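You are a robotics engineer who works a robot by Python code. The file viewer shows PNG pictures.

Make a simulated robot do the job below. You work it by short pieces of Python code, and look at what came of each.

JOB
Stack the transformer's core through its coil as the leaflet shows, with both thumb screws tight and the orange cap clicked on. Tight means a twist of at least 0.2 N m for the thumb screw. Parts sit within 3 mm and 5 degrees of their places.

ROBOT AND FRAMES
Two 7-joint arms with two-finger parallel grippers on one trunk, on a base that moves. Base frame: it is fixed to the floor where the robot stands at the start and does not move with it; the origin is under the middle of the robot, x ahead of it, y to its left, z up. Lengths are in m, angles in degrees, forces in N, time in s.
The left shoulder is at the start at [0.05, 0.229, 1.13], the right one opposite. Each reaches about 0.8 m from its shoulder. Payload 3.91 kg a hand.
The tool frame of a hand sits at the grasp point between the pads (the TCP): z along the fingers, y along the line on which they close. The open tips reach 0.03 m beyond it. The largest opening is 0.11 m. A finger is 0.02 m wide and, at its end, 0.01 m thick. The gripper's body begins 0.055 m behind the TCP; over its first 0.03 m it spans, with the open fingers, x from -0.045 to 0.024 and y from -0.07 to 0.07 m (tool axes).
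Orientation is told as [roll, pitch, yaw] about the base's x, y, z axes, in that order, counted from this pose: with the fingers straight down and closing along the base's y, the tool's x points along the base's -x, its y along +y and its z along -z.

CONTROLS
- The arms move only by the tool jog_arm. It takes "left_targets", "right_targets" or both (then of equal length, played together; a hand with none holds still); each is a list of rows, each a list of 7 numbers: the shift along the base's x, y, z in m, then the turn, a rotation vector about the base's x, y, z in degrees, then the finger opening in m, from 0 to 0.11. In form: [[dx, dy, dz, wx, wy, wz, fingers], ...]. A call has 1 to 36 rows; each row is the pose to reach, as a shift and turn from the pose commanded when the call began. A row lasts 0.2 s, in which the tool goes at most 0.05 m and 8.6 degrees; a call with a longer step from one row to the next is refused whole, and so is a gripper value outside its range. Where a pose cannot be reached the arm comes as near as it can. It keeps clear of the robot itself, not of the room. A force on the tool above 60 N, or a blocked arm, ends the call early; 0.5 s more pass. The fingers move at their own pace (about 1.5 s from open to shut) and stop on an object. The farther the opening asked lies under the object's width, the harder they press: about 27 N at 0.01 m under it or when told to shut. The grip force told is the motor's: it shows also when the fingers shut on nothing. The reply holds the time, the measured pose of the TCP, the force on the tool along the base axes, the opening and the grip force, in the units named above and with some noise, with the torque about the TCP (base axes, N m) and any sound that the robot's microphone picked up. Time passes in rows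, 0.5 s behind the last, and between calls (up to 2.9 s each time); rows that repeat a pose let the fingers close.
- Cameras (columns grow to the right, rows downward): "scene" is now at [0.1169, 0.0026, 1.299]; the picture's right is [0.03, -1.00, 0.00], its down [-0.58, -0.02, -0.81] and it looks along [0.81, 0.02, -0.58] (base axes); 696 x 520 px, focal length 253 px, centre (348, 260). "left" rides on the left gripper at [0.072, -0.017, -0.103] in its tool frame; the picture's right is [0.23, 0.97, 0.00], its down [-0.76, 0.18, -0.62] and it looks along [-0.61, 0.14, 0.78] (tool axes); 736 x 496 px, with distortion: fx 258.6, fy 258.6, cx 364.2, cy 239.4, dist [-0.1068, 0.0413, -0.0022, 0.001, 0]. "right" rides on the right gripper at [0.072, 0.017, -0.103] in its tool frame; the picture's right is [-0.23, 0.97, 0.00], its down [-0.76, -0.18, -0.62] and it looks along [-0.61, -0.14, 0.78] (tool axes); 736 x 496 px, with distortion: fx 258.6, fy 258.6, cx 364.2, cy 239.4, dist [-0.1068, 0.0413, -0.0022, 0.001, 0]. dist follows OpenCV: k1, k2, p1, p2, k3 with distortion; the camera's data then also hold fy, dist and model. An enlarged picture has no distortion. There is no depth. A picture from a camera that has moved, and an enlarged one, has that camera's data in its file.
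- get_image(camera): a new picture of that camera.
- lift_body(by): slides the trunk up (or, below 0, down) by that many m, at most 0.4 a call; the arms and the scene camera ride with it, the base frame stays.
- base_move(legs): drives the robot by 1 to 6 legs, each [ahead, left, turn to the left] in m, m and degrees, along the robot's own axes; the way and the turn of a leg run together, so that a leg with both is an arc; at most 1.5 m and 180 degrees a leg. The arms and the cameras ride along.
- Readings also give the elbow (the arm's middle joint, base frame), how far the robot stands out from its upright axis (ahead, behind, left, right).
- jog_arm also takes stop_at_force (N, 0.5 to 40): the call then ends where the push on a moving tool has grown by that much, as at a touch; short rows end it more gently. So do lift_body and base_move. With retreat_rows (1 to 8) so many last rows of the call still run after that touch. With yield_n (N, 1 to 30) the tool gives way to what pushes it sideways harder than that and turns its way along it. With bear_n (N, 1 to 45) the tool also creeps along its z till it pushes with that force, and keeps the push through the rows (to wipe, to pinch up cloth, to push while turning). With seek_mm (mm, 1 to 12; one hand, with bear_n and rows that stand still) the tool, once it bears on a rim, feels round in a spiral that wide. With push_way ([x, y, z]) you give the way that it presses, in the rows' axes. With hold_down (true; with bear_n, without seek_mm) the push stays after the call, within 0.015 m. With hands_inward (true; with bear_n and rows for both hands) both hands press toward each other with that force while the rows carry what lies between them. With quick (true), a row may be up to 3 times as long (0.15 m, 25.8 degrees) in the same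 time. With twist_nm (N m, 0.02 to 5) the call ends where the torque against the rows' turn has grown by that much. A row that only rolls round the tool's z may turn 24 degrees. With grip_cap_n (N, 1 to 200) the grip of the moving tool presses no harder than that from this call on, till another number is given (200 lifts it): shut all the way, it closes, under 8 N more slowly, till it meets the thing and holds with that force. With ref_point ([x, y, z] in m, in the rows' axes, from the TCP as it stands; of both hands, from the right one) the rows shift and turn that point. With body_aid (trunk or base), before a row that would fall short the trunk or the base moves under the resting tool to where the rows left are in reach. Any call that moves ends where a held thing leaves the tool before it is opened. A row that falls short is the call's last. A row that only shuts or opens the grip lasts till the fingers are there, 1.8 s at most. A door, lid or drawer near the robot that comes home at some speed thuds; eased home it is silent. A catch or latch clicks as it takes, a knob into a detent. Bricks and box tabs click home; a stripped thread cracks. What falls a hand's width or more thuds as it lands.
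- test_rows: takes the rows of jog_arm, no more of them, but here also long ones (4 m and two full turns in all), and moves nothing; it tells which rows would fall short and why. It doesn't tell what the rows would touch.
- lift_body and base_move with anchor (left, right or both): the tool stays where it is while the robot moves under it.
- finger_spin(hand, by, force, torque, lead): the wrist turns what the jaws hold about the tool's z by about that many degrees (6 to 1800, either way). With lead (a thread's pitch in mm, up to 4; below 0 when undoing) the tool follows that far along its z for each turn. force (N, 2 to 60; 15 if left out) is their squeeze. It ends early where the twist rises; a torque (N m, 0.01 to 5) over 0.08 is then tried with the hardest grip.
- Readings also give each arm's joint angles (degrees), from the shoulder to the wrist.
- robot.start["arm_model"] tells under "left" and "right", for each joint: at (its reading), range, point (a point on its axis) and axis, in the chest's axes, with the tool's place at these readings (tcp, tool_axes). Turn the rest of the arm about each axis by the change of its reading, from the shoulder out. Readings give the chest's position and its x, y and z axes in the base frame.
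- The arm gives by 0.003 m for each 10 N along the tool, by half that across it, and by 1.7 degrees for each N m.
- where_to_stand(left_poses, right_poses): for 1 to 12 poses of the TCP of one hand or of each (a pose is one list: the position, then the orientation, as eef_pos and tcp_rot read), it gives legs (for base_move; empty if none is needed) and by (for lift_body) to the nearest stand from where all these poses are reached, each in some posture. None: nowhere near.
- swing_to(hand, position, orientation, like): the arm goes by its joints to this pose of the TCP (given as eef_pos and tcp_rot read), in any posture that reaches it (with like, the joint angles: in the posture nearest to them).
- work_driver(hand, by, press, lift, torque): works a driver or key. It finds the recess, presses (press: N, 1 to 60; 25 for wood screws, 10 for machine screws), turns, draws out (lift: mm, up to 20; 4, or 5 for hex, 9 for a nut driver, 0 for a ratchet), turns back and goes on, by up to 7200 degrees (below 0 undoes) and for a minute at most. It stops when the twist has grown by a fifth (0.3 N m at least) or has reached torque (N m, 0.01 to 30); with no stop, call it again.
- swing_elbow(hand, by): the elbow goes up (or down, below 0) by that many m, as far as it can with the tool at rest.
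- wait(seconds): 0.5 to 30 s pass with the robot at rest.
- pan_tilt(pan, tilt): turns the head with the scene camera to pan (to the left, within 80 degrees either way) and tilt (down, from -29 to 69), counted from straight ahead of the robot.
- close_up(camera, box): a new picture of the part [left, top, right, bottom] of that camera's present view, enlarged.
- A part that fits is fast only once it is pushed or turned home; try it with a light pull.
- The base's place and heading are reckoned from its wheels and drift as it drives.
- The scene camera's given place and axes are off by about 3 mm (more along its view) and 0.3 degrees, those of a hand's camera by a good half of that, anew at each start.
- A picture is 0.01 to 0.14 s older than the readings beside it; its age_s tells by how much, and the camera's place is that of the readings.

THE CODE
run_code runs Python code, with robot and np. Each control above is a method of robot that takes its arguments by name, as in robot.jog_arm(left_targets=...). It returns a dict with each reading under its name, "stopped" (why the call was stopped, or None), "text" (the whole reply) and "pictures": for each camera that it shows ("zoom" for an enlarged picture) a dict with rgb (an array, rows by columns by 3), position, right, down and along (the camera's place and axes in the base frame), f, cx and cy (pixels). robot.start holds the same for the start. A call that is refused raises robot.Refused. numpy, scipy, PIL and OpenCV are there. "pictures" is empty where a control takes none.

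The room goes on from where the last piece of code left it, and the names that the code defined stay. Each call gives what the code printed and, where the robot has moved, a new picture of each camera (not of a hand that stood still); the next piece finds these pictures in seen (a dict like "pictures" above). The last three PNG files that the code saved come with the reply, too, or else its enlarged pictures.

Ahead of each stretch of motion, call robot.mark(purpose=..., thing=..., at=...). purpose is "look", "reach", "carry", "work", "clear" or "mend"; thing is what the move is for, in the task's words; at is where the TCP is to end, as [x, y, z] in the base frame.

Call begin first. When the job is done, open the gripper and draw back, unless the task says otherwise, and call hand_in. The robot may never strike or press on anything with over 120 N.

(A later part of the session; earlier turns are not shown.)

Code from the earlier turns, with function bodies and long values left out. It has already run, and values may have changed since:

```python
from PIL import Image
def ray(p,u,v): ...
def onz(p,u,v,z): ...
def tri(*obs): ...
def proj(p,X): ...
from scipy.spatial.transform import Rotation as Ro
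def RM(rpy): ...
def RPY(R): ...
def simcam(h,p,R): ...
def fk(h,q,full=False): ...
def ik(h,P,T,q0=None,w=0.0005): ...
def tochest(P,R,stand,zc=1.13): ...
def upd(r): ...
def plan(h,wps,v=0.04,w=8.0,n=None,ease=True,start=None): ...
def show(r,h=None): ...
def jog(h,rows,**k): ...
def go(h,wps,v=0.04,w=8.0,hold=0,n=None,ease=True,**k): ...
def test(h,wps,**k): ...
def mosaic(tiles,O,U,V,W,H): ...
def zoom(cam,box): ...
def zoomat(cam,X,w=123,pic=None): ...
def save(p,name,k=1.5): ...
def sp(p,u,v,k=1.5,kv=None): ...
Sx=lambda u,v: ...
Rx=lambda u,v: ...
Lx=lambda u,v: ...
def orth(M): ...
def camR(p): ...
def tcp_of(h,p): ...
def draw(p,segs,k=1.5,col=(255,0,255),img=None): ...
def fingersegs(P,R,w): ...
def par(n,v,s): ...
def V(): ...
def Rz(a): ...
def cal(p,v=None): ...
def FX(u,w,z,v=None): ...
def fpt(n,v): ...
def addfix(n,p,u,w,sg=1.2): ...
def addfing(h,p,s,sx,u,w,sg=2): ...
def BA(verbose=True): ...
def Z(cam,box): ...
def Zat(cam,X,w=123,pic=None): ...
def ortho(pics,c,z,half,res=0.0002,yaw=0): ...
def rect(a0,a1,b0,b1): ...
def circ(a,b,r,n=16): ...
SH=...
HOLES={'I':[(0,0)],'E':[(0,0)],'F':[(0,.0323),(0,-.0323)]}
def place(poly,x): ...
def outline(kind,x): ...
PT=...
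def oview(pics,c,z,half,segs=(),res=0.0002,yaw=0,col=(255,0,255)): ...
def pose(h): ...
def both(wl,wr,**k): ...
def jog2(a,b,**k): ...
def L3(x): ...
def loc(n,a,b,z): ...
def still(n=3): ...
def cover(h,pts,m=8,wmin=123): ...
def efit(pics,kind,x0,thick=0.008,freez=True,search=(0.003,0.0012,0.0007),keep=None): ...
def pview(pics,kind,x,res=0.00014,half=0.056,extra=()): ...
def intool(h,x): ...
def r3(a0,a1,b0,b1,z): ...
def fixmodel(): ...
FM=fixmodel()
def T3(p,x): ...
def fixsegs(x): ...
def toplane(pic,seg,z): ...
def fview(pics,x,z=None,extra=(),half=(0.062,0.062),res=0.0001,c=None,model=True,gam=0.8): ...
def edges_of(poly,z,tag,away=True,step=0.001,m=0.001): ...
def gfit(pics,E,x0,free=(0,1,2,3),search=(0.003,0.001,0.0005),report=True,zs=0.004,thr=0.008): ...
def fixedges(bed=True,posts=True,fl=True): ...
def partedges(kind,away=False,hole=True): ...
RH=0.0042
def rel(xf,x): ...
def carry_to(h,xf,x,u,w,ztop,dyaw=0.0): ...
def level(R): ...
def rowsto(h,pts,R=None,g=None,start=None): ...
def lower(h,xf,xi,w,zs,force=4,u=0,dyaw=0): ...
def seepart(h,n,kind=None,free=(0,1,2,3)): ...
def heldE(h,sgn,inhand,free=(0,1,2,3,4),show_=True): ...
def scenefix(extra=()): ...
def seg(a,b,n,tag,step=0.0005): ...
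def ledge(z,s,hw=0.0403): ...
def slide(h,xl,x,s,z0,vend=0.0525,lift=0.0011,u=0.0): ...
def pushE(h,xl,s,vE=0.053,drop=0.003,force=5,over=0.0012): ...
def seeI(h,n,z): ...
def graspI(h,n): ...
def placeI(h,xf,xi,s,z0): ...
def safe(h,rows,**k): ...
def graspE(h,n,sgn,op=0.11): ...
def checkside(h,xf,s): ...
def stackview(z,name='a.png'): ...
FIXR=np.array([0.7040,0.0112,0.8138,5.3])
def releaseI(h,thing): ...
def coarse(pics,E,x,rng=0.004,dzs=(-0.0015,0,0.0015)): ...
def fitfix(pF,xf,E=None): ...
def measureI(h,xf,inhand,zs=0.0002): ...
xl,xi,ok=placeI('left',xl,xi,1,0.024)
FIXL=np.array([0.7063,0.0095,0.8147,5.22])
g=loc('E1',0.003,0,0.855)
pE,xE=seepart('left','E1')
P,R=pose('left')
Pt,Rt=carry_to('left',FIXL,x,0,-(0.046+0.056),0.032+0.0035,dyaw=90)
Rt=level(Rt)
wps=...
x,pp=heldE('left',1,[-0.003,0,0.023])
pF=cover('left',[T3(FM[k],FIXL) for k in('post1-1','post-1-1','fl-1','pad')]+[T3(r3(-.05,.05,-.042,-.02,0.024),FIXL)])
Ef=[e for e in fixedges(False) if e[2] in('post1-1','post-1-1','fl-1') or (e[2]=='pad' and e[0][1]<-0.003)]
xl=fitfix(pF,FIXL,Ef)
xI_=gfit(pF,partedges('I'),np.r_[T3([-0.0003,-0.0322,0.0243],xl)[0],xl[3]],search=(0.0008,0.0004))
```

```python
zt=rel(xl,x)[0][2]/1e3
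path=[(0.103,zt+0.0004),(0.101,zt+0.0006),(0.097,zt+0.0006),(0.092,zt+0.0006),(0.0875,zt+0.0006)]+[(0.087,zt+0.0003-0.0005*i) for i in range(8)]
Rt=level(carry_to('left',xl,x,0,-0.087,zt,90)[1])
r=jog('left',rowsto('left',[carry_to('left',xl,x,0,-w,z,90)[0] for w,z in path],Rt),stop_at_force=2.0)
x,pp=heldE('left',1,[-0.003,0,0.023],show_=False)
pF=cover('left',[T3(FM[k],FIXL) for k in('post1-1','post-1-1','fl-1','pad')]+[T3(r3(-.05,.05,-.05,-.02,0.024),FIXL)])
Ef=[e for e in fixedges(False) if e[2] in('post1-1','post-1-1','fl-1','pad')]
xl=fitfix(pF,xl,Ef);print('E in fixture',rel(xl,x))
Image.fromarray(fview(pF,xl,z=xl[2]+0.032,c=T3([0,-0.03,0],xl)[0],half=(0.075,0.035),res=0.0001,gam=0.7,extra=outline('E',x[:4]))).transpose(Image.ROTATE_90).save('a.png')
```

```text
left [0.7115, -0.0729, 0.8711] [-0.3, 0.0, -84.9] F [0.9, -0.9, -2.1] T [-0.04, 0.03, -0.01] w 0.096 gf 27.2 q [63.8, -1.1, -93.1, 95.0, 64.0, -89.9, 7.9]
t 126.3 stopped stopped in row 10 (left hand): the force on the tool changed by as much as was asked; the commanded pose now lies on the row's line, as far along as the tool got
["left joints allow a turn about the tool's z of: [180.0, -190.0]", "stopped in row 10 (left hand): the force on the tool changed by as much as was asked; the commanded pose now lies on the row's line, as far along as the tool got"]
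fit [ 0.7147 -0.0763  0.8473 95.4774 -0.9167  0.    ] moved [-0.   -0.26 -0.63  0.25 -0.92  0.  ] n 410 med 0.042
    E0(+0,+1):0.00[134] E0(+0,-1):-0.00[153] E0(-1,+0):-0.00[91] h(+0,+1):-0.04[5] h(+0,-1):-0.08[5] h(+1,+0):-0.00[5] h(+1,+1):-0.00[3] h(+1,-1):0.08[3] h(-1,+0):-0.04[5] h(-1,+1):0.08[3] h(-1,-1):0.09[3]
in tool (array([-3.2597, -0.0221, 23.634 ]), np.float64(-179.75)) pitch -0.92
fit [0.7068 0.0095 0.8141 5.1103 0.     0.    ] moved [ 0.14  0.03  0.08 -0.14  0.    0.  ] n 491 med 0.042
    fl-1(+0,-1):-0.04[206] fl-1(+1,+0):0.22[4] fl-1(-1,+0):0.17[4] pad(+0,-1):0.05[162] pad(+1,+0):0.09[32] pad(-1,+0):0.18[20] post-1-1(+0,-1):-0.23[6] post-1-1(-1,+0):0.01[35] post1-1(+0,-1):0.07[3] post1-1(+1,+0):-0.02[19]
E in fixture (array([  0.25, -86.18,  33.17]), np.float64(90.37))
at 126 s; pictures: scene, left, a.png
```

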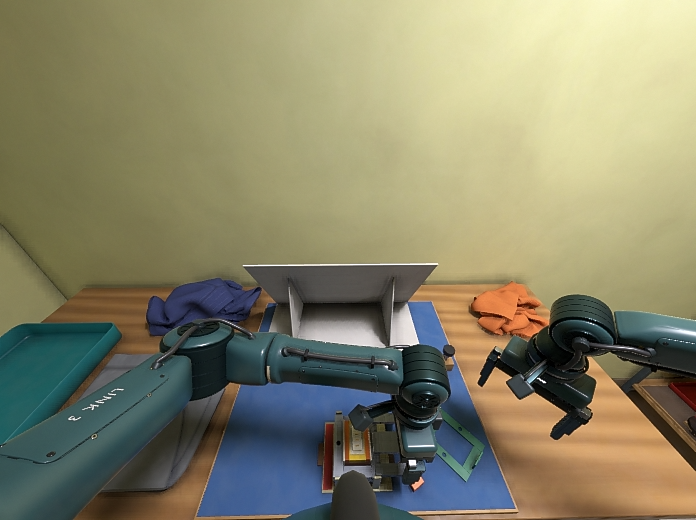

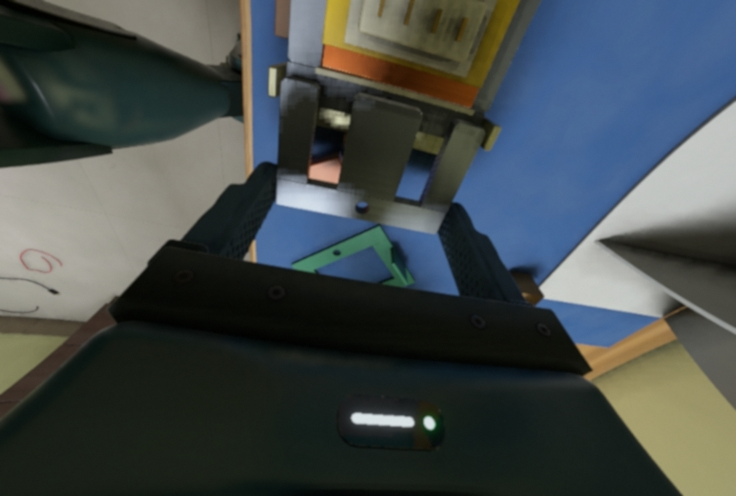

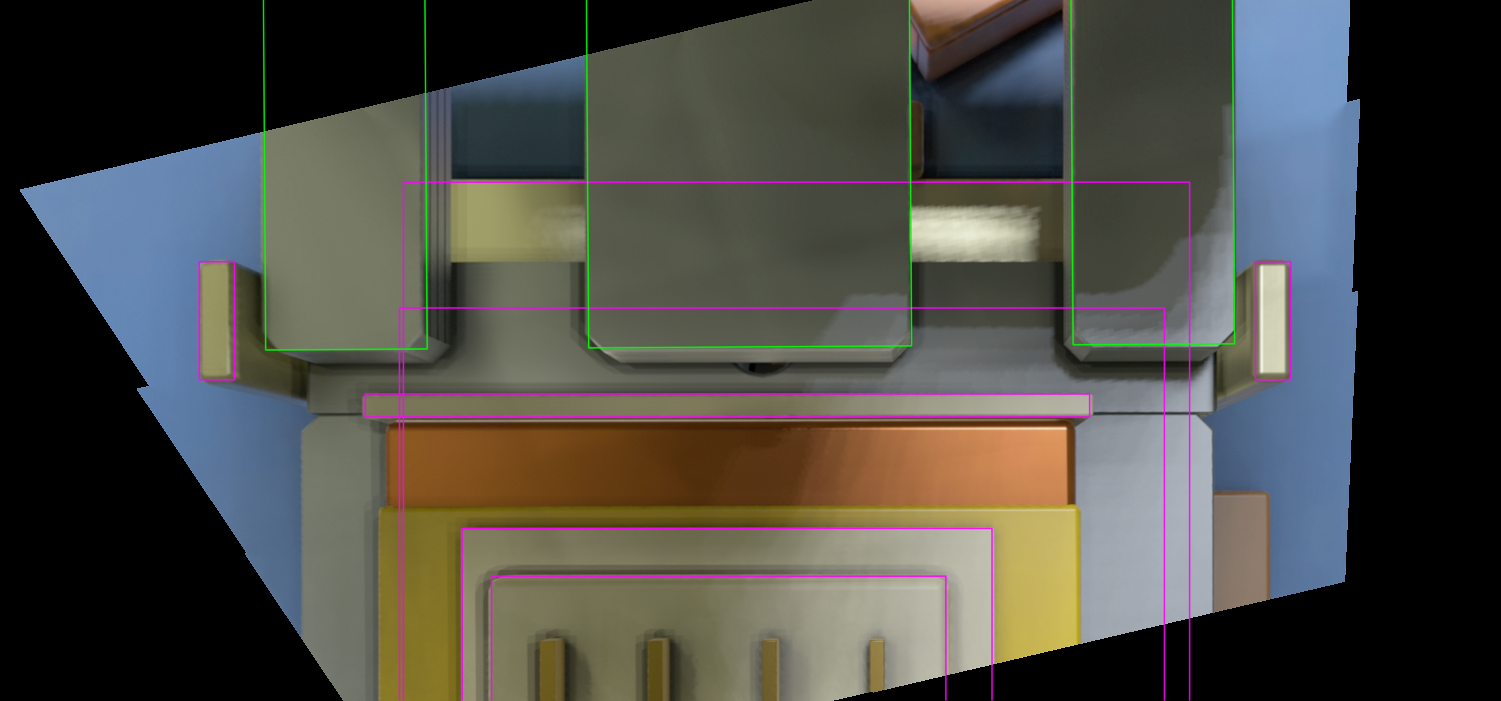

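```python
P,R=pose('left');Q=Rz(np.radians(xl[3]));e=rel(xl,x)[0]/1e3
Rt=Ro.from_rotvec(Q[:,0]*np.radians(-0.55)).as_matrix()@Rz(np.radians(-0.25))@R
dv=np.r_[0.001,0.003,0.005,0.007,0.009,0.012,np.linspace(0.016,abs(e[1])-0.0535,5)]
pts=[P+Q@[-e[0]*0.6,d,0.0005] for d in dv]
r=jog('left',rowsto('left',pts,Rt,start=(P,R)),stop_at_force=5)
pF=cover('left',[T3(FM[k],xl) for k in('post1-1','post-1-1','pad','fl1','post11','post-11')]+[T3(r3(-.05,.05,-.065,-.02,0.032),xl)])
xl2=fitfix(pF,xl);P,R=pose('left');print('TCP',rel(xl2,np.r_[P,0]),'E',rel(xl2,np.r_[P+R@[-0.003,0,0.0232],0]))
Image.fromarray(fview(pF,xl2,z=xl2[2]+0.032,c=T3([0,-0.015,0],xl2)[0],half=(0.075,0.06),res=0.00012,gam=0.7)).transpose(Image.ROTATE_90).save('a.png')
```

```text
left [0.7092, -0.0421, 0.8709] [-0.2, -0.5, -85.2] F [0.6, -0.4, -3.0] T [-0.08, -0.05, -0.04] w 0.096 gf 26.9 q [63.7, 5.1, -93.1, 101.8, 63.4, -89.7, 8.1]
t 129.0 stopped None
["left joints allow a turn about the tool's z of: [180.0, -180.0]"]
fit [0.7061 0.0103 0.8147 5.1036 0.     0.    ] moved [-0.06  0.06  0.51 -0.15  0.    0.  ] n 834 med 0.076
    fl-1(+0,-1):-0.01[155] fl-1(+1,+0):0.21[8] fl-1(-1,+0):0.20[2] fl1(+0,+1):0.04[137] fl1(+0,-1):0.08[145] fl1(+1,+0):0.20[4] fl1(-1,+0):0.14[2] pad(+0,+1):0.12[107] pad(+0,-1):0.08[67] pad(+1,+0):0.13[67] pad(-1,+0):0.09[35] post-1-1(+0,-1):-0.02[6] post-1-1(-1,+0):-0.13[19] post1-1(+0,-1):0.01[6] post1-1(+1,+0):-0.07[38] post11(+0,+1):0.21[3] post11(+1,+0):-0.05[33]
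TCP (array([ -0.33, -50.72,  57.01]), np.float64(-5.1)) E (array([ -0.42, -53.88,  33.83]), np.float64(-5.1))
at 129 s; pictures: scene, left, a.png
```

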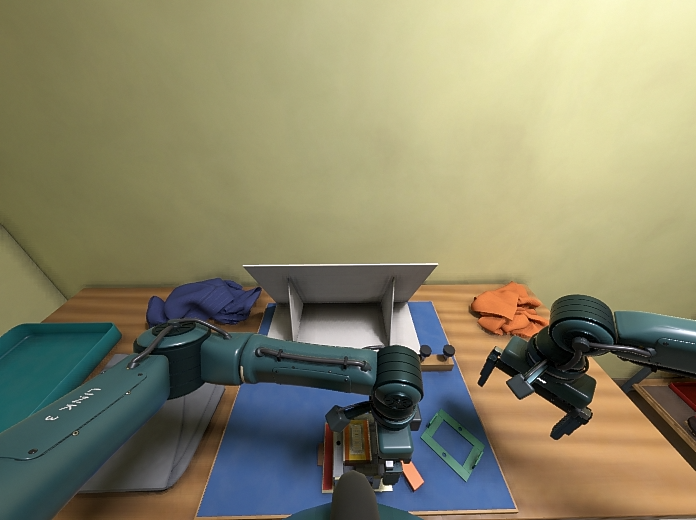

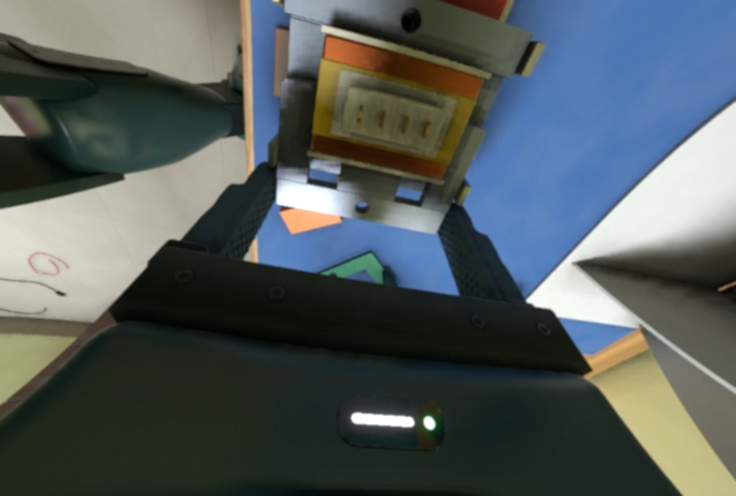

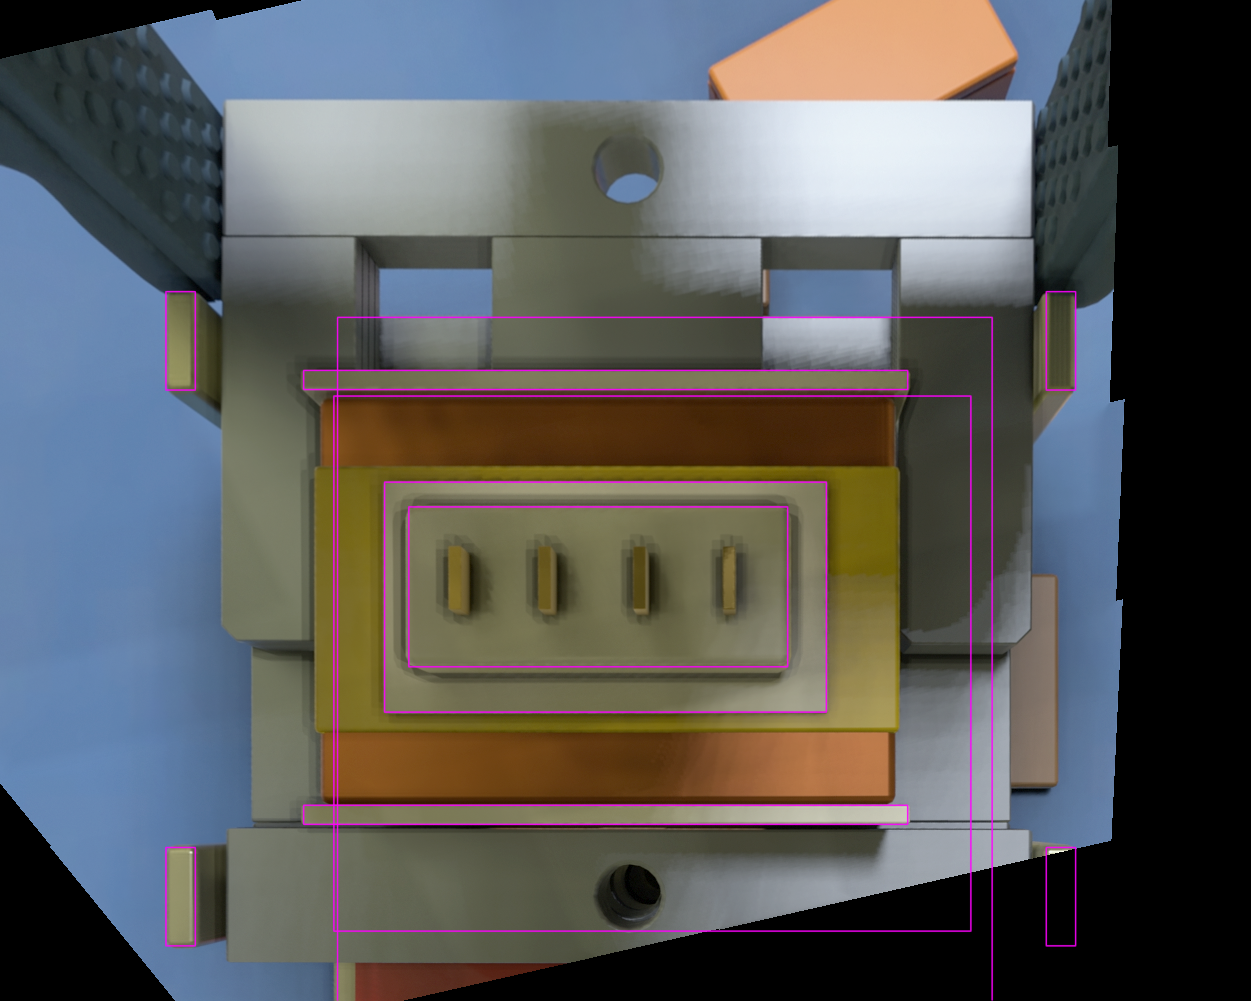

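```python
P,R=pose('left')
jog('left',rowsto('left',[P-[0,0,0.0011]],level(R),start=(P,R)))
r=pushE('left',xl2,-1,vE=0.0542,drop=0.0045,over=0.0013)
ps,xs=stackview(0.0325)
pF=cover('left',[T3(FM[k],xl) for k in('post1-1','post-1-1','pad','fl1','post11','post-11')]+[T3(r3(-.05,.05,-.045,.04,0.032),xl)])
xl3=fitfix(pF,xl2);P,R=pose('left');print('TCP',rel(xl3,np.r_[P,0]))
Image.fromarray(fview(pF,xl3,z=xl3[2]+0.0325,half=(0.06,0.05),res=0.00011,gam=0.7,model=False,extra=[T3(r3(-.048,.048,-.0402,.0402,0.0325),xl3)])).transpose(Image.ROTATE_90).save('b.png')
```

```text
left [0.7085, -0.0405, 0.8704] [-0.1, 0.1, -85.2] F [-0.7, 0.8, -2.0] T [-0.02, -0.08, 0.01] w 0.096 gf 27.3 q [63.8, 4.7, -93.3, 101.3, 63.5, -90.1, 8.0]
t 129.5 stopped None
["left joints allow a turn about the tool's z of: [180.0, -180.0]"]
left [0.7108, -0.0655, 0.8659] [-0.2, 0.1, -85.2] F [0.9, 0.6, 0.1] T [0.03, 0.01, -0.01] w 0.0699 gf 0.0 q [63.1, 0.2, -93.5, 96.1, 63.2, -89.7, 7.5]
t 131.7 stopped None
["left joints allow a turn about the tool's z of: [180.0, -190.0]"]
left [0.7085, -0.0407, 0.8662] [-0.2, 0.0, -85.2] F [-0.3, -2.0, 0.5] T [-0.06, 0.04, 0.03] w 0.0699 gf 0.5 q [63.1, 4.9, -93.5, 101.1, 62.9, -89.8, 7.8]
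t 133.7 stopped None
["left joints allow a turn about the tool's z of: [180.0, -190.0]"]
TCP in fixture (array([ -0.84, -49.27,  51.22]), np.float64(-5.1))
fit [0.7023 0.0103 0.8163 5.2705 0.     0.    ] moved [ 0.66  0.02 -1.99  0.02  0.    0.  ] n 667 med 0.083
    fl-1(+0,-1):-0.09[121] fl1(+0,+1):-0.00[88] fl1(+0,-1):0.21[92] pad(+0,+1):0.06[90] pad(+0,-1):0.11[90] pad(+1,+0):0.05[44] pad(-1,+0):-0.06[44] post-1-1(+0,-1):0.11[6] post-1-1(+1,+0):-0.09[38] post-11(+0,+1):-0.14[6] post-11(+1,+0):-0.03[36] post1-1(+1,+0):-0.14[4] post11(+1,+0):0.04[8]
fit [0.7057 0.0111 0.8143 5.2862 0.     0.    ] moved [-0.05  0.1   0.62  0.04  0.    0.  ] n 895 med 0.071
    fl-1(+0,-1):-0.01[133] fl-1(+1,+0):0.15[4] fl-1(-1,+0):0.26[4] fl1(+0,+1):0.07[141] fl1(+0,-1):0.09[153] fl1(+1,+0):0.19[4] fl1(-1,+0):0.08[2] pad(+0,+1):0.12[112] pad(+0,-1):0.07[105] pad(+1,+0):0.11[77] pad(-1,+0):0.10[38] post-1-1(+0,-1):-0.14[6] post-1-1(-1,+0):-0.03[38] post1-1(+0,-1):-0.02[6] post1-1(+1,+0):-0.14[31] post11(+0,+1):0.14[3] post11(+1,+0):-0.06[38]
TCP (array([ -0.71, -50.03,  51.6 ]), np.float64(-5.29))
at 134 s; pictures: scene, left, a.png, b.png
```

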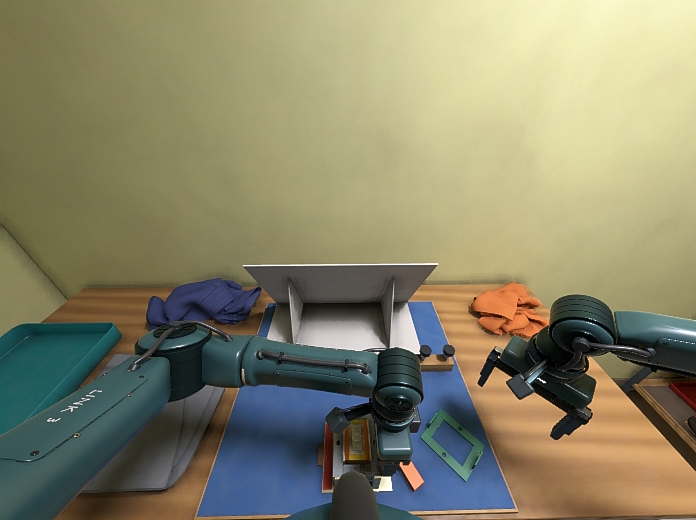

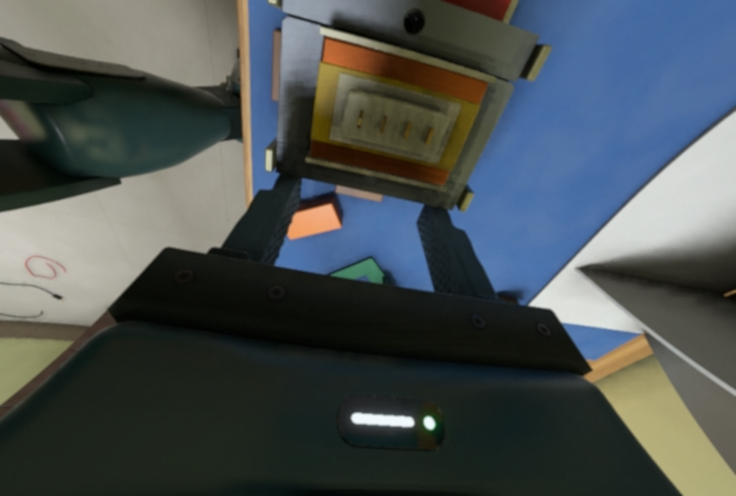

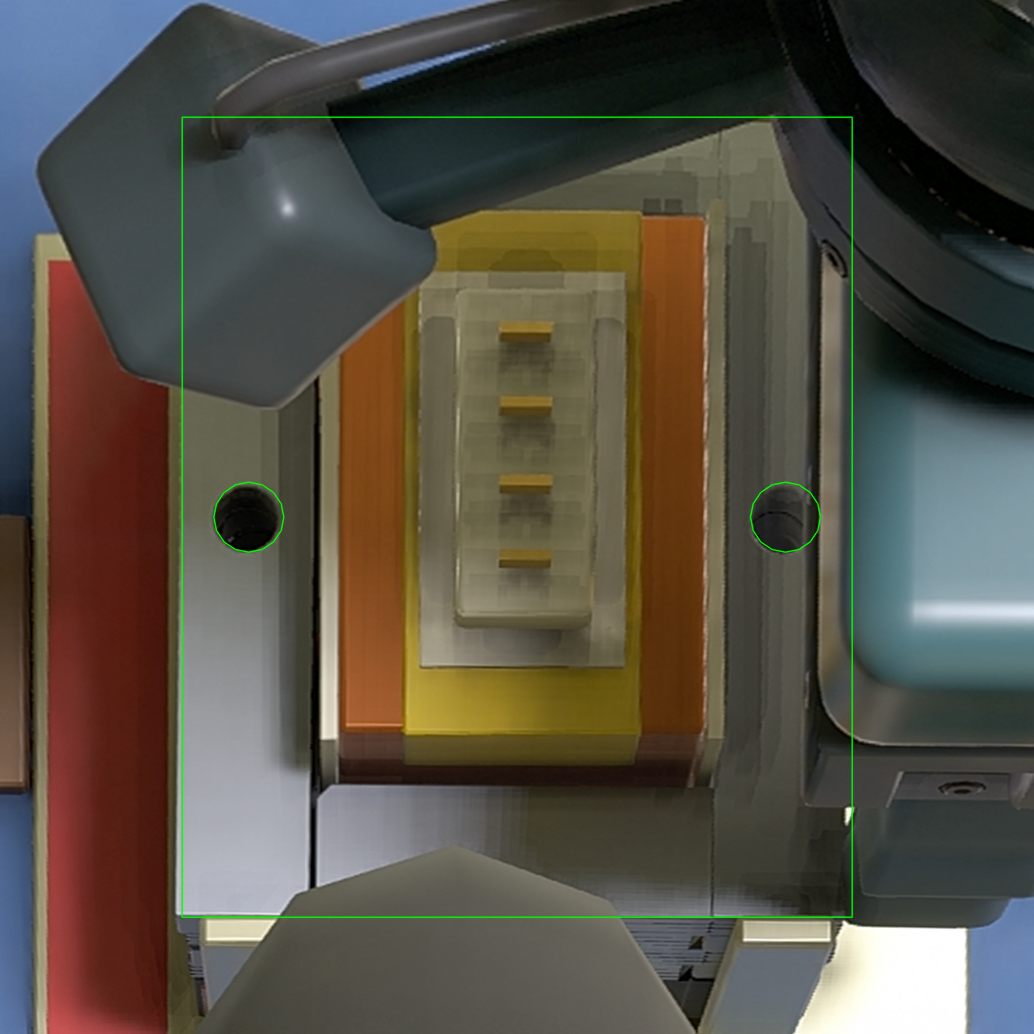

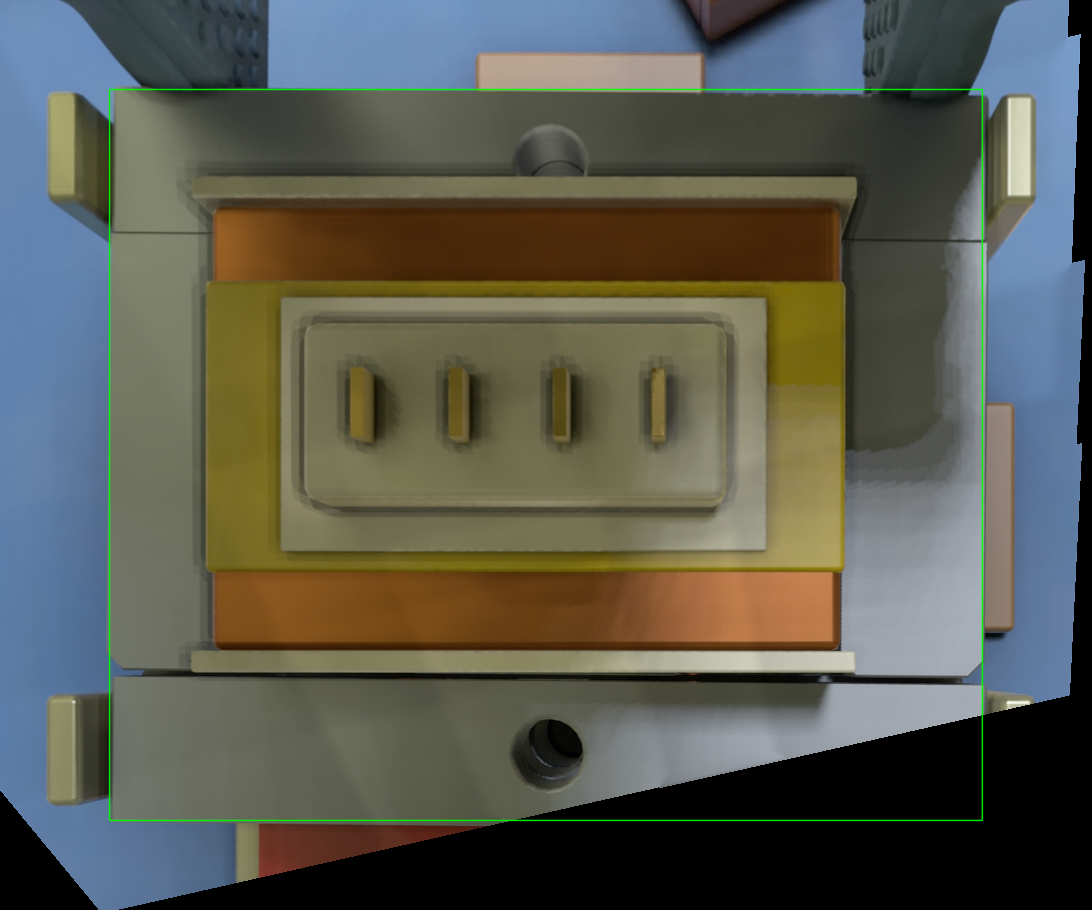

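```python
P,R=pose('left');wait_l=[0.69,0.25,0.93]
robot.mark(purpose='clear',thing='fourth E plate of the core',at=wait_l)
rows=rowsto('left',[P+[0.0004,-0.004,0]],start=(P,R))+plan('left',[(P+[0.001,-0.009,0.008],None,None),(P+[0.001,-0.009,0.055],None,None),([0.70,0.05,0.935],[0,0,-110],None),(wait_l,[0,0,-175],None)],v=0.04,start=(P,R))
safe('left',rows)
PT['F']=[0.737,-0.1805,0.7935,47.8];g=loc('F',0,0,0.868)
robot.mark(purpose='reach',thing='green frame',at=L3(loc('F',0,0,0.826)))
safe('right',plan('right',[(g+[0.003,-0.012,0.02],[0,0,-42.2],None),(g,None,None)],v=0.03))
pf=cover('right',outline('F',PT['F'])+[loc('F',0.048,0,0.82)[None],loc('F',-0.048,0,0.82)[None]])
FE=[e for e in partedges('F',True,False) if not(abs(e[0][0])>0.03 and abs(e[0][1])<0.022)]
x0=coarse(pf,FE,PT['F']);xF=gfit(pf,FE,x0,search=(0.001,0.0005));print(intool('right',xF))
Image.fromarray(pview(pf,'F',xF,res=0.00012,half=0.06)).save('a.png')
pl=cover('left',[T3(r3(-.055,.055,-.02,.045,0.05),FIXL),T3(r3(-.055,.055,0.04,.045,-0.02),FIXL)])
img=mosaic([cal(p) for p in pl],T3([0.06,0.0402,0.06],FIXL)[0],Rz(np.radians(5.22))@[-0.12,0,0],np.array([0,0,-0.085]),1200,850);Image.fromarray((255*(img/255.)**0.6).astype(np.uint8)).save('b.png')
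```

```text
left [0.691, 0.2508, 0.929] [0.3, -0.3, -175.3] F [0.3, 0.4, 0.3] T [0.02, 0.0, -0.01] w 0.0699 gf 0.0 q [75.2, 64.9, -94.6, 134.2, 73.2, -81.5, -108.5]
t 137.3 stopped None
["left joints allow a turn about the tool's z of: [60.0, -280.0]"]
right [0.7378, -0.1816, 0.8678] [-0.1, -0.3, -42.0] F [0.0, 0.8, -0.3] T [0.04, -0.03, 0.0] w 0.1097 gf 0.1 q [83.4, 54.3, -115.4, 125.6, -112.4, 68.1, -57.3]
t 138.7 stopped None
["right joints allow a turn about the tool's z of: [240.0, -120.0]"]
fit [ 0.7377 -0.178   0.7925 47.4196  0.      0.    ] moved [-0.07 -0.66 -0.98 -0.38  0.    0.  ] n 324 med 0.018
    F0(+0,-1):-0.01[154] F0(+1,+0):0.32[20] F0(-1,+0):0.06[36] F1(+0,-1):0.02[114]
(array([ 0.0135,  1.4609, 74.1934]), np.float64(89.54))
at 139 s; pictures: scene, right, left, a.png, b.png
```

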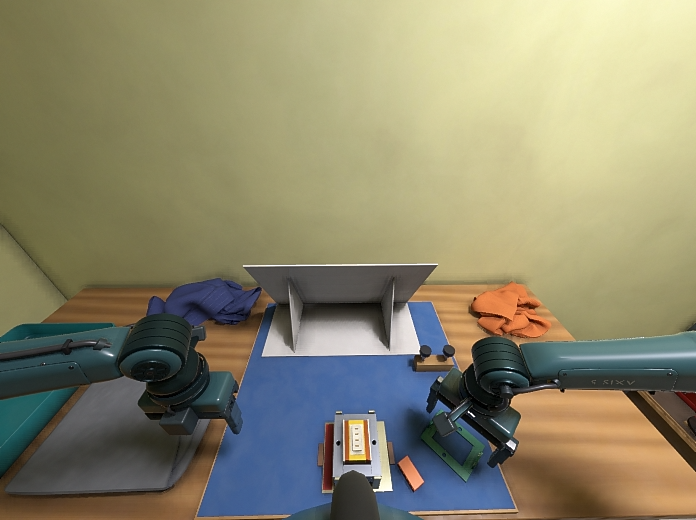

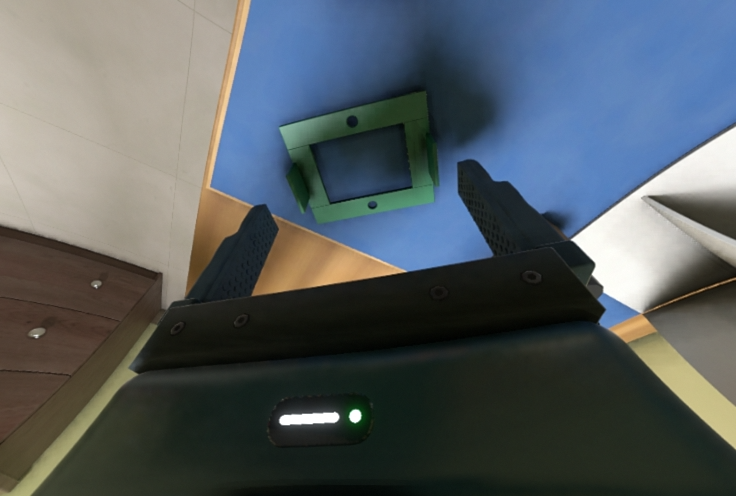

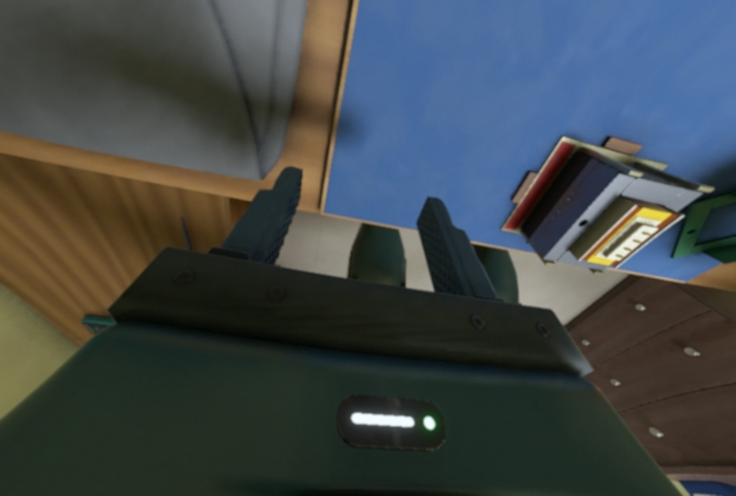

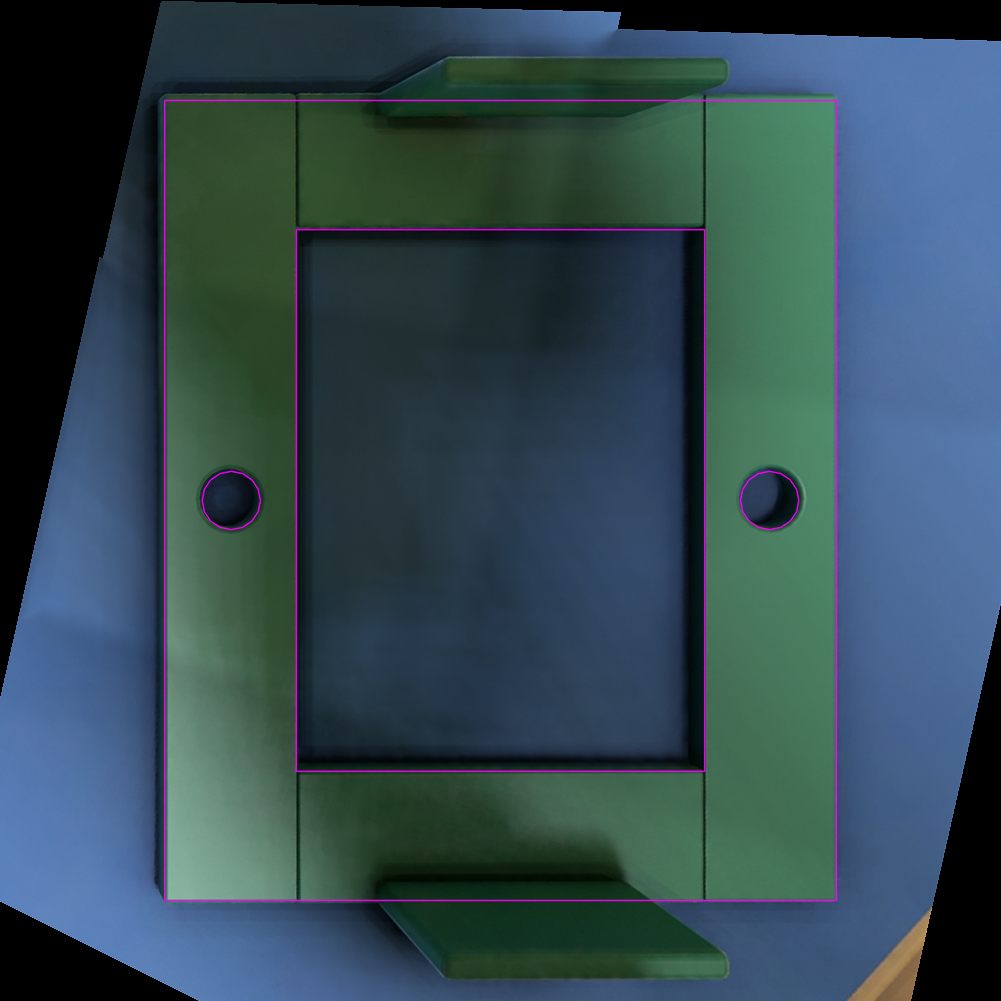

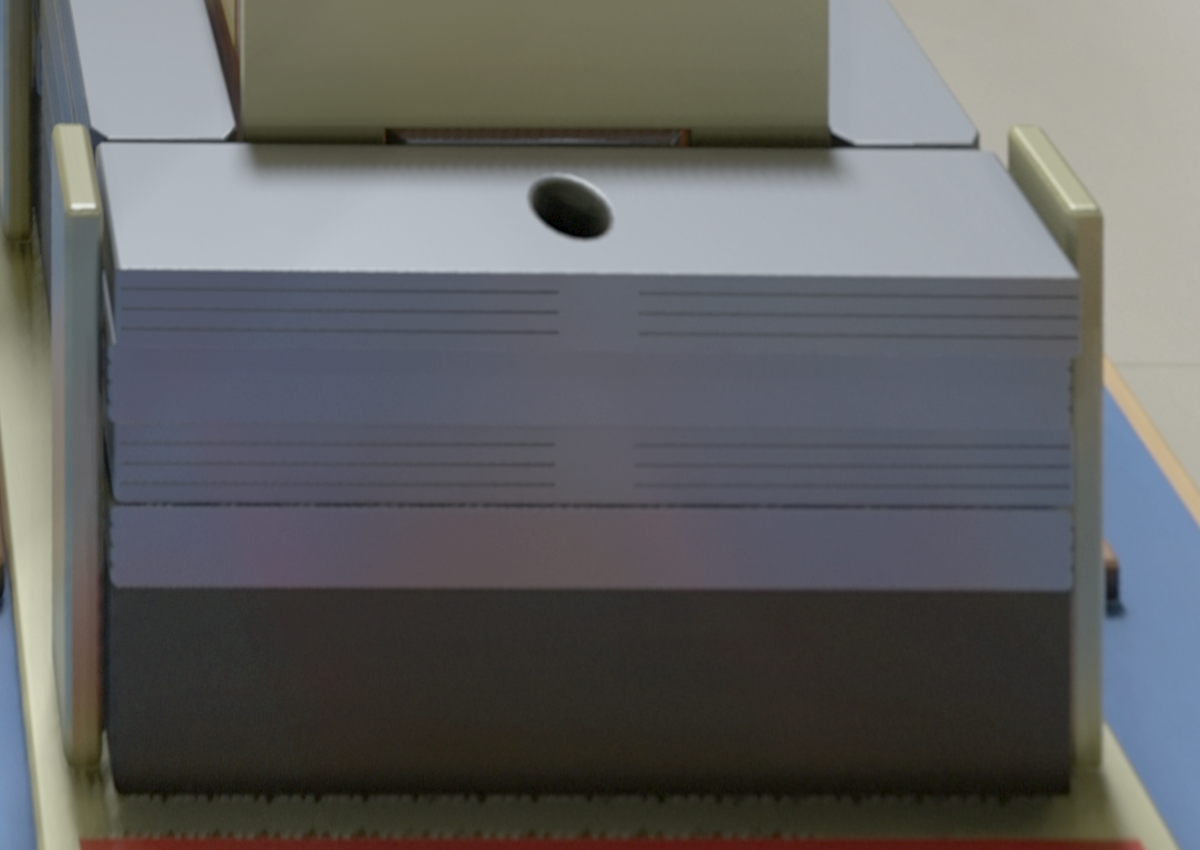

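```python
SH['F']=[rect(-.048,.048,-.040,.040),rect(-.0324,.0324,-.02435,.02435)[::-1]];HOLES['F']=[(0,.0321),(0,-.0321)]
FE=[e for e in partedges('F',True,True) if not(abs(e[0][0])>0.04 and abs(e[0][1])<0.026)]
xF=gfit(pf,FE,np.r_[T3([0.0003,0,0.001],xF)[0],xF[3]],search=(0.0008,0.0005));PT['F']=list(xF)
g=loc('F',0,0,xF[2]+0.034)
rows=plan('right',[(g+[0,0,0.02],[0,0,xF[3]-90],None),(g,None,None)],v=0.013);rows+=[rows[-1][:6]+[0.0]]
r=safe('right',rows)
P,R=pose('right');pre=T3([0,0,0.0545+0.0035+0.034],FIXR)[0]
robot.mark(purpose='carry',thing='green frame',at=L3(T3([0,0,0.0695],FIXR)[0]))
wps=[(P+[0,0,0.035],None,None),([0.727,-0.125,0.915],[0,0,-58],None),(pre+[0.002,-0.02,0.023],[0,0,FIXR[3]-90],None),(pre+[0,0,0.012],None,None),(pre,None,None)]
r=safe('right',plan('right',wps,v=0.03))
def measureF(xf,ih):
    P,R=pose('right');x0=np.r_[P+R@ih,RPY(R)[2]+90]
    pF=cover('right',outline('F',x0)+[T3(FM[k],xf) for k in('post11','post-11','pad')])
    xF=gfit(pF,FE,coarse(pF,FE,x0,0.002,(0,)),search=(0.0008,0.0005))
    Ef=[e for e in fixedges(False) if e[2] in('pad','fl1')];xf=fitfix(pF,xf,Ef)
    print('in tool',intool('right',xF),'in fixture',rel(xf,xF))
    Image.fromarray(fview(pF,xf,extra=outline('F',xF),res=0.00012,half=(0.066,0.06),gam=0.7)).save('a.png');return xf,xF,pF
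xr,xF,pF=measureF(FIXR,[0,0,0.034])
```

```text
fit [ 0.7377 -0.1773  0.7937 47.3978  0.      0.    ] moved [-0.24  0.44  0.21 -0.02  0.    0.  ] n 452 med 0.035
    F0(+0,-1):0.01[154] F0(+1,+0):0.16[28] F0(-1,+0):0.04[28] F1(+0,-1):0.00[114] h(+0,+1):0.27[20] h(+0,-1):0.37[20] h(+1,+0):0.12[20] h(+1,+1):0.19[12] h(+1,-1):0.36[12] h(-1,+0):0.29[20] h(-1,+1):0.31[12] h(-1,-1):0.23[12]
right [0.7399, -0.1807, 0.8286] [0.0, -0.2, -42.5] F [0.8, -0.6, 1.5] T [-0.1, -0.01, -0.01] w 0.0955 gf 26.7 q [78.2, 51.7, -116.6, 120.8, -117.0, 64.4, -56.3]
t 141.2 stopped None
["right joints allow a turn about the tool's z of: [240.0, -120.0]"]
right [0.7067, 0.0095, 0.9071] [0.1, 0.4, -84.4] F [0.4, -0.7, -1.5] T [0.01, 0.0, -0.02] w 0.0955 gf 26.7 q [80.0, 18.5, -102.6, 117.3, -106.0, 80.2, 9.7]
t 143.6 stopped None
["right joints allow a turn about the tool's z of: [180.0, -180.0]"]
fit [0.7062 0.012  0.8717 5.2571 0.     0.    ] moved [ 0.25 -1.17 -1.9  -0.2   0.    0.  ] n 453 med 0.048
    F0(+0,-1):-0.01[125] F0(+1,+0):0.12[33] F0(-1,+0):0.31[14] F1(+0,-1):0.01[173] h(+0,+1):0.24[12] h(+0,-1):0.29[18] h(+1,+0):-0.02[30] h(+1,+1):0.08[18] h(+1,-1):-0.15[15] h(-1,+0):0.39[5] h(-1,+1):0.32[3] h(-1,-1):0.35[7]
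fit [0.7051 0.0113 0.8135 5.1848 0.     0.    ] moved [ 0.02 -0.2  -0.33 -0.07  0.    0.  ] n 536 med 0.041
    fl1(+0,-1):0.04[177] fl1(+1,+0):-0.06[2] pad(+0,+1):0.13[130] pad(+0,-1):0.00[146] pad(+1,+0):0.04[39] pad(-1,+0):0.05[42]
in tool (array([ 0.1003,  0.2309, 35.8962]), np.float64(89.8)) in fixture (array([ 1.12,  0.59, 58.19]), np.float64(0.07))
at 144 s; pictures: scene, right, a.png
```

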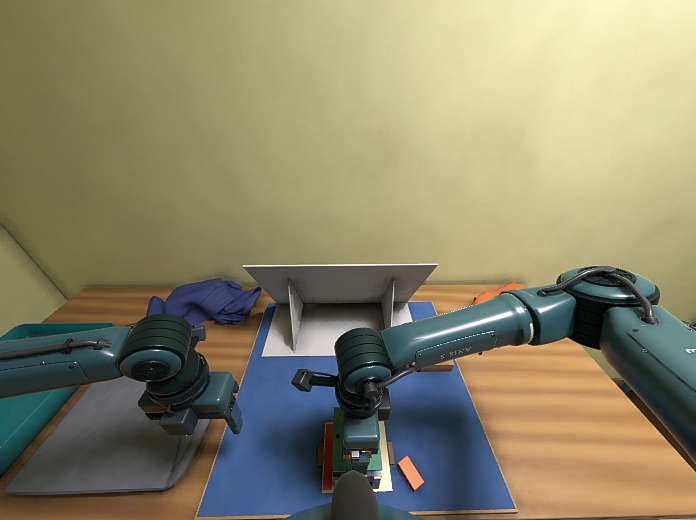

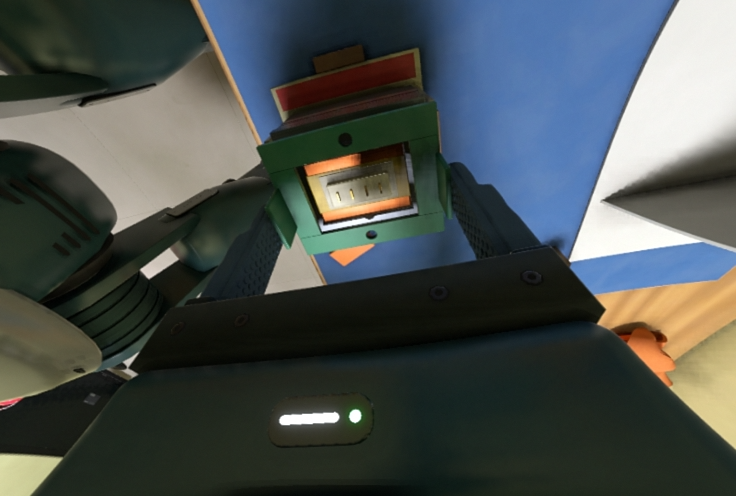

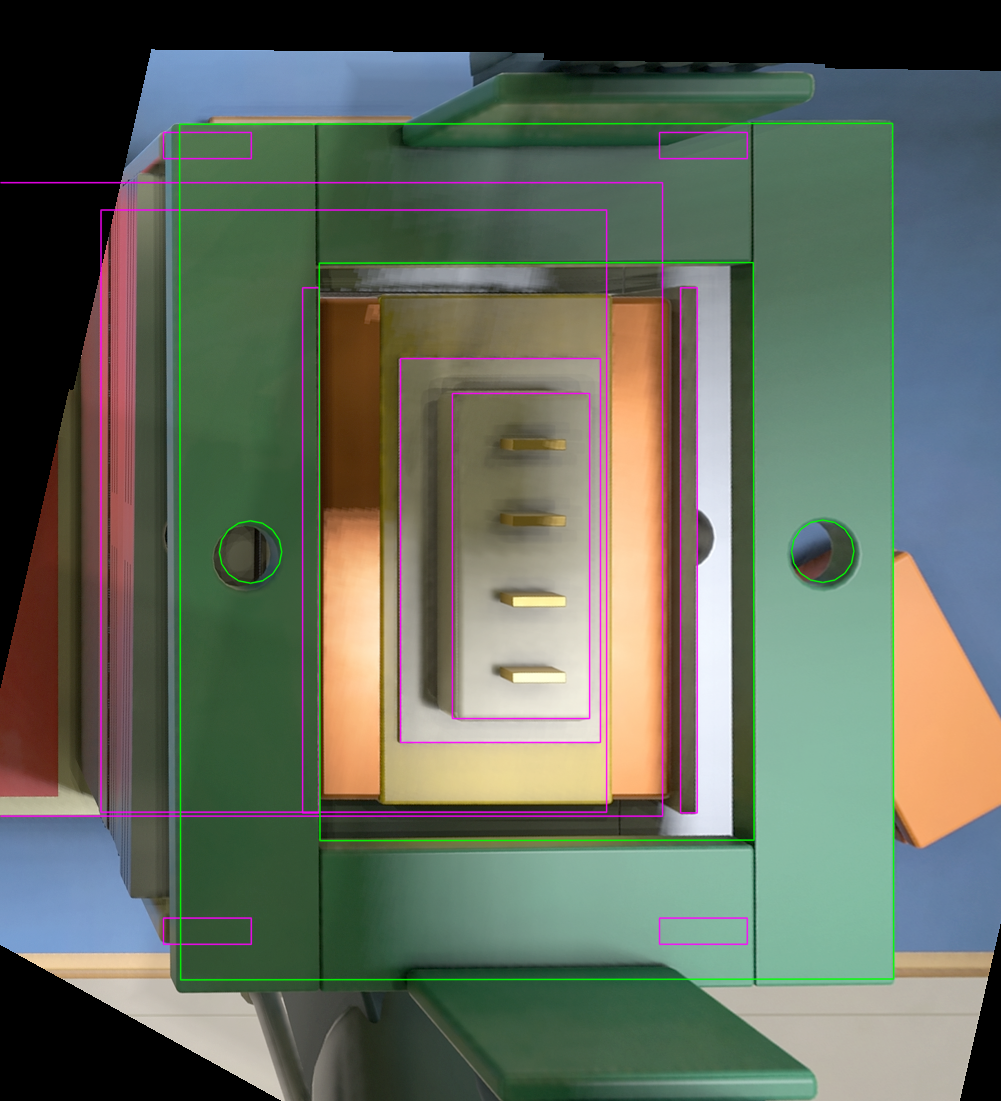

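```python
FE2=[e for e in partedges('F',False,False) if e[2]=='F0' and not(abs(e[0][0])>0.04 and e[0][1]<0.014 and e[0][1]>-0.034) and e[1][1]<0.5]
for s in(1,-1):
    for t in(1,-1): FE2+=seg((t*0.035,s*0.02435,0),(t*0.040,s*0.02435,0),(0,s,0),'seam')
FE2+=[e for e in partedges('F',True,True) if e[2] in('F1','h')]
FE2=[e for e in FE2 if e[2]!='seam']
def measureF(xf,ih):
    P,R=pose('right');x0=np.r_[P+R@ih,RPY(R)[2]+90,0,0]
    pF=cover('right',outline('F',x0[:4])+[T3(FM[k],xf) for k in('post11','post-11','pad')])
    xF=gfit(pF,FE2,x0,free=range(6),search=(0.0008,0.0005,0.0004))
    Ef=[e for e in fixedges(False) if e[2] in('pad','fl-1')];xf=fitfix(pF,xf,Ef)
    print('in tool',intool('right',xF),'in fixture',rel(xf,xF),'tilt',xF[4:])
    Rf=Ro.from_euler('ZYX',xF[3:6],degrees=True).as_matrix()
    ol=[np.c_[np.array(p),np.zeros(len(p))]@Rf.T+xF[:3] for p in SH['F']+[circ(a,b,RH) for a,b in HOLES['F']]]
    Image.fromarray(fview(pF,xf,extra=ol,res=0.00012,half=(0.066,0.06),gam=0.7)).save('a.png');return xf,xF,pF
xr,xF,pF=measureF(xr,[0.0006,0,0.0345])
```

```text
fit [ 0.7059  0.0124  0.8731  5.9265 -0.7025  1.2976] moved [-0.02 -0.07  0.04  0.47 -0.7   1.3 ] n 484 med 0.055
    F0(+0,-1):-0.02[124] F0(+1,+0):0.01[39] F0(-1,+0):-0.00[47] F1(+0,-1):-0.01[172] h(+0,+1):0.17[6] h(+0,-1):0.14[18] h(+1,+0):-0.04[16] h(+1,+1):0.02[6] h(+1,-1):0.20[16] h(-1,+0):0.22[24] h(-1,+1):0.27[7] h(-1,-1):0.06[9]
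fit [0.7051 0.0115 0.8137 5.3124 0.     0.    ] moved [-0.03  0.14  0.22  0.06  0.    0.  ] n 502 med 0.042
    fl-1(+0,-1):-0.04[137] fl-1(+1,+0):0.06[4] fl-1(-1,+0):0.03[2] pad(+0,+1):-0.01[132] pad(+0,-1):0.04[146] pad(+1,+0):0.00[39] pad(-1,+0):-0.01[42]
in tool (array([ 0.5355, -0.0267, 34.4559]), np.float64(90.47)) in fixture (array([ 0.83,  0.82, 59.42]), np.float64(0.61)) tilt [-0.7025  1.2976]
at 144 s; pictures: a.png
```

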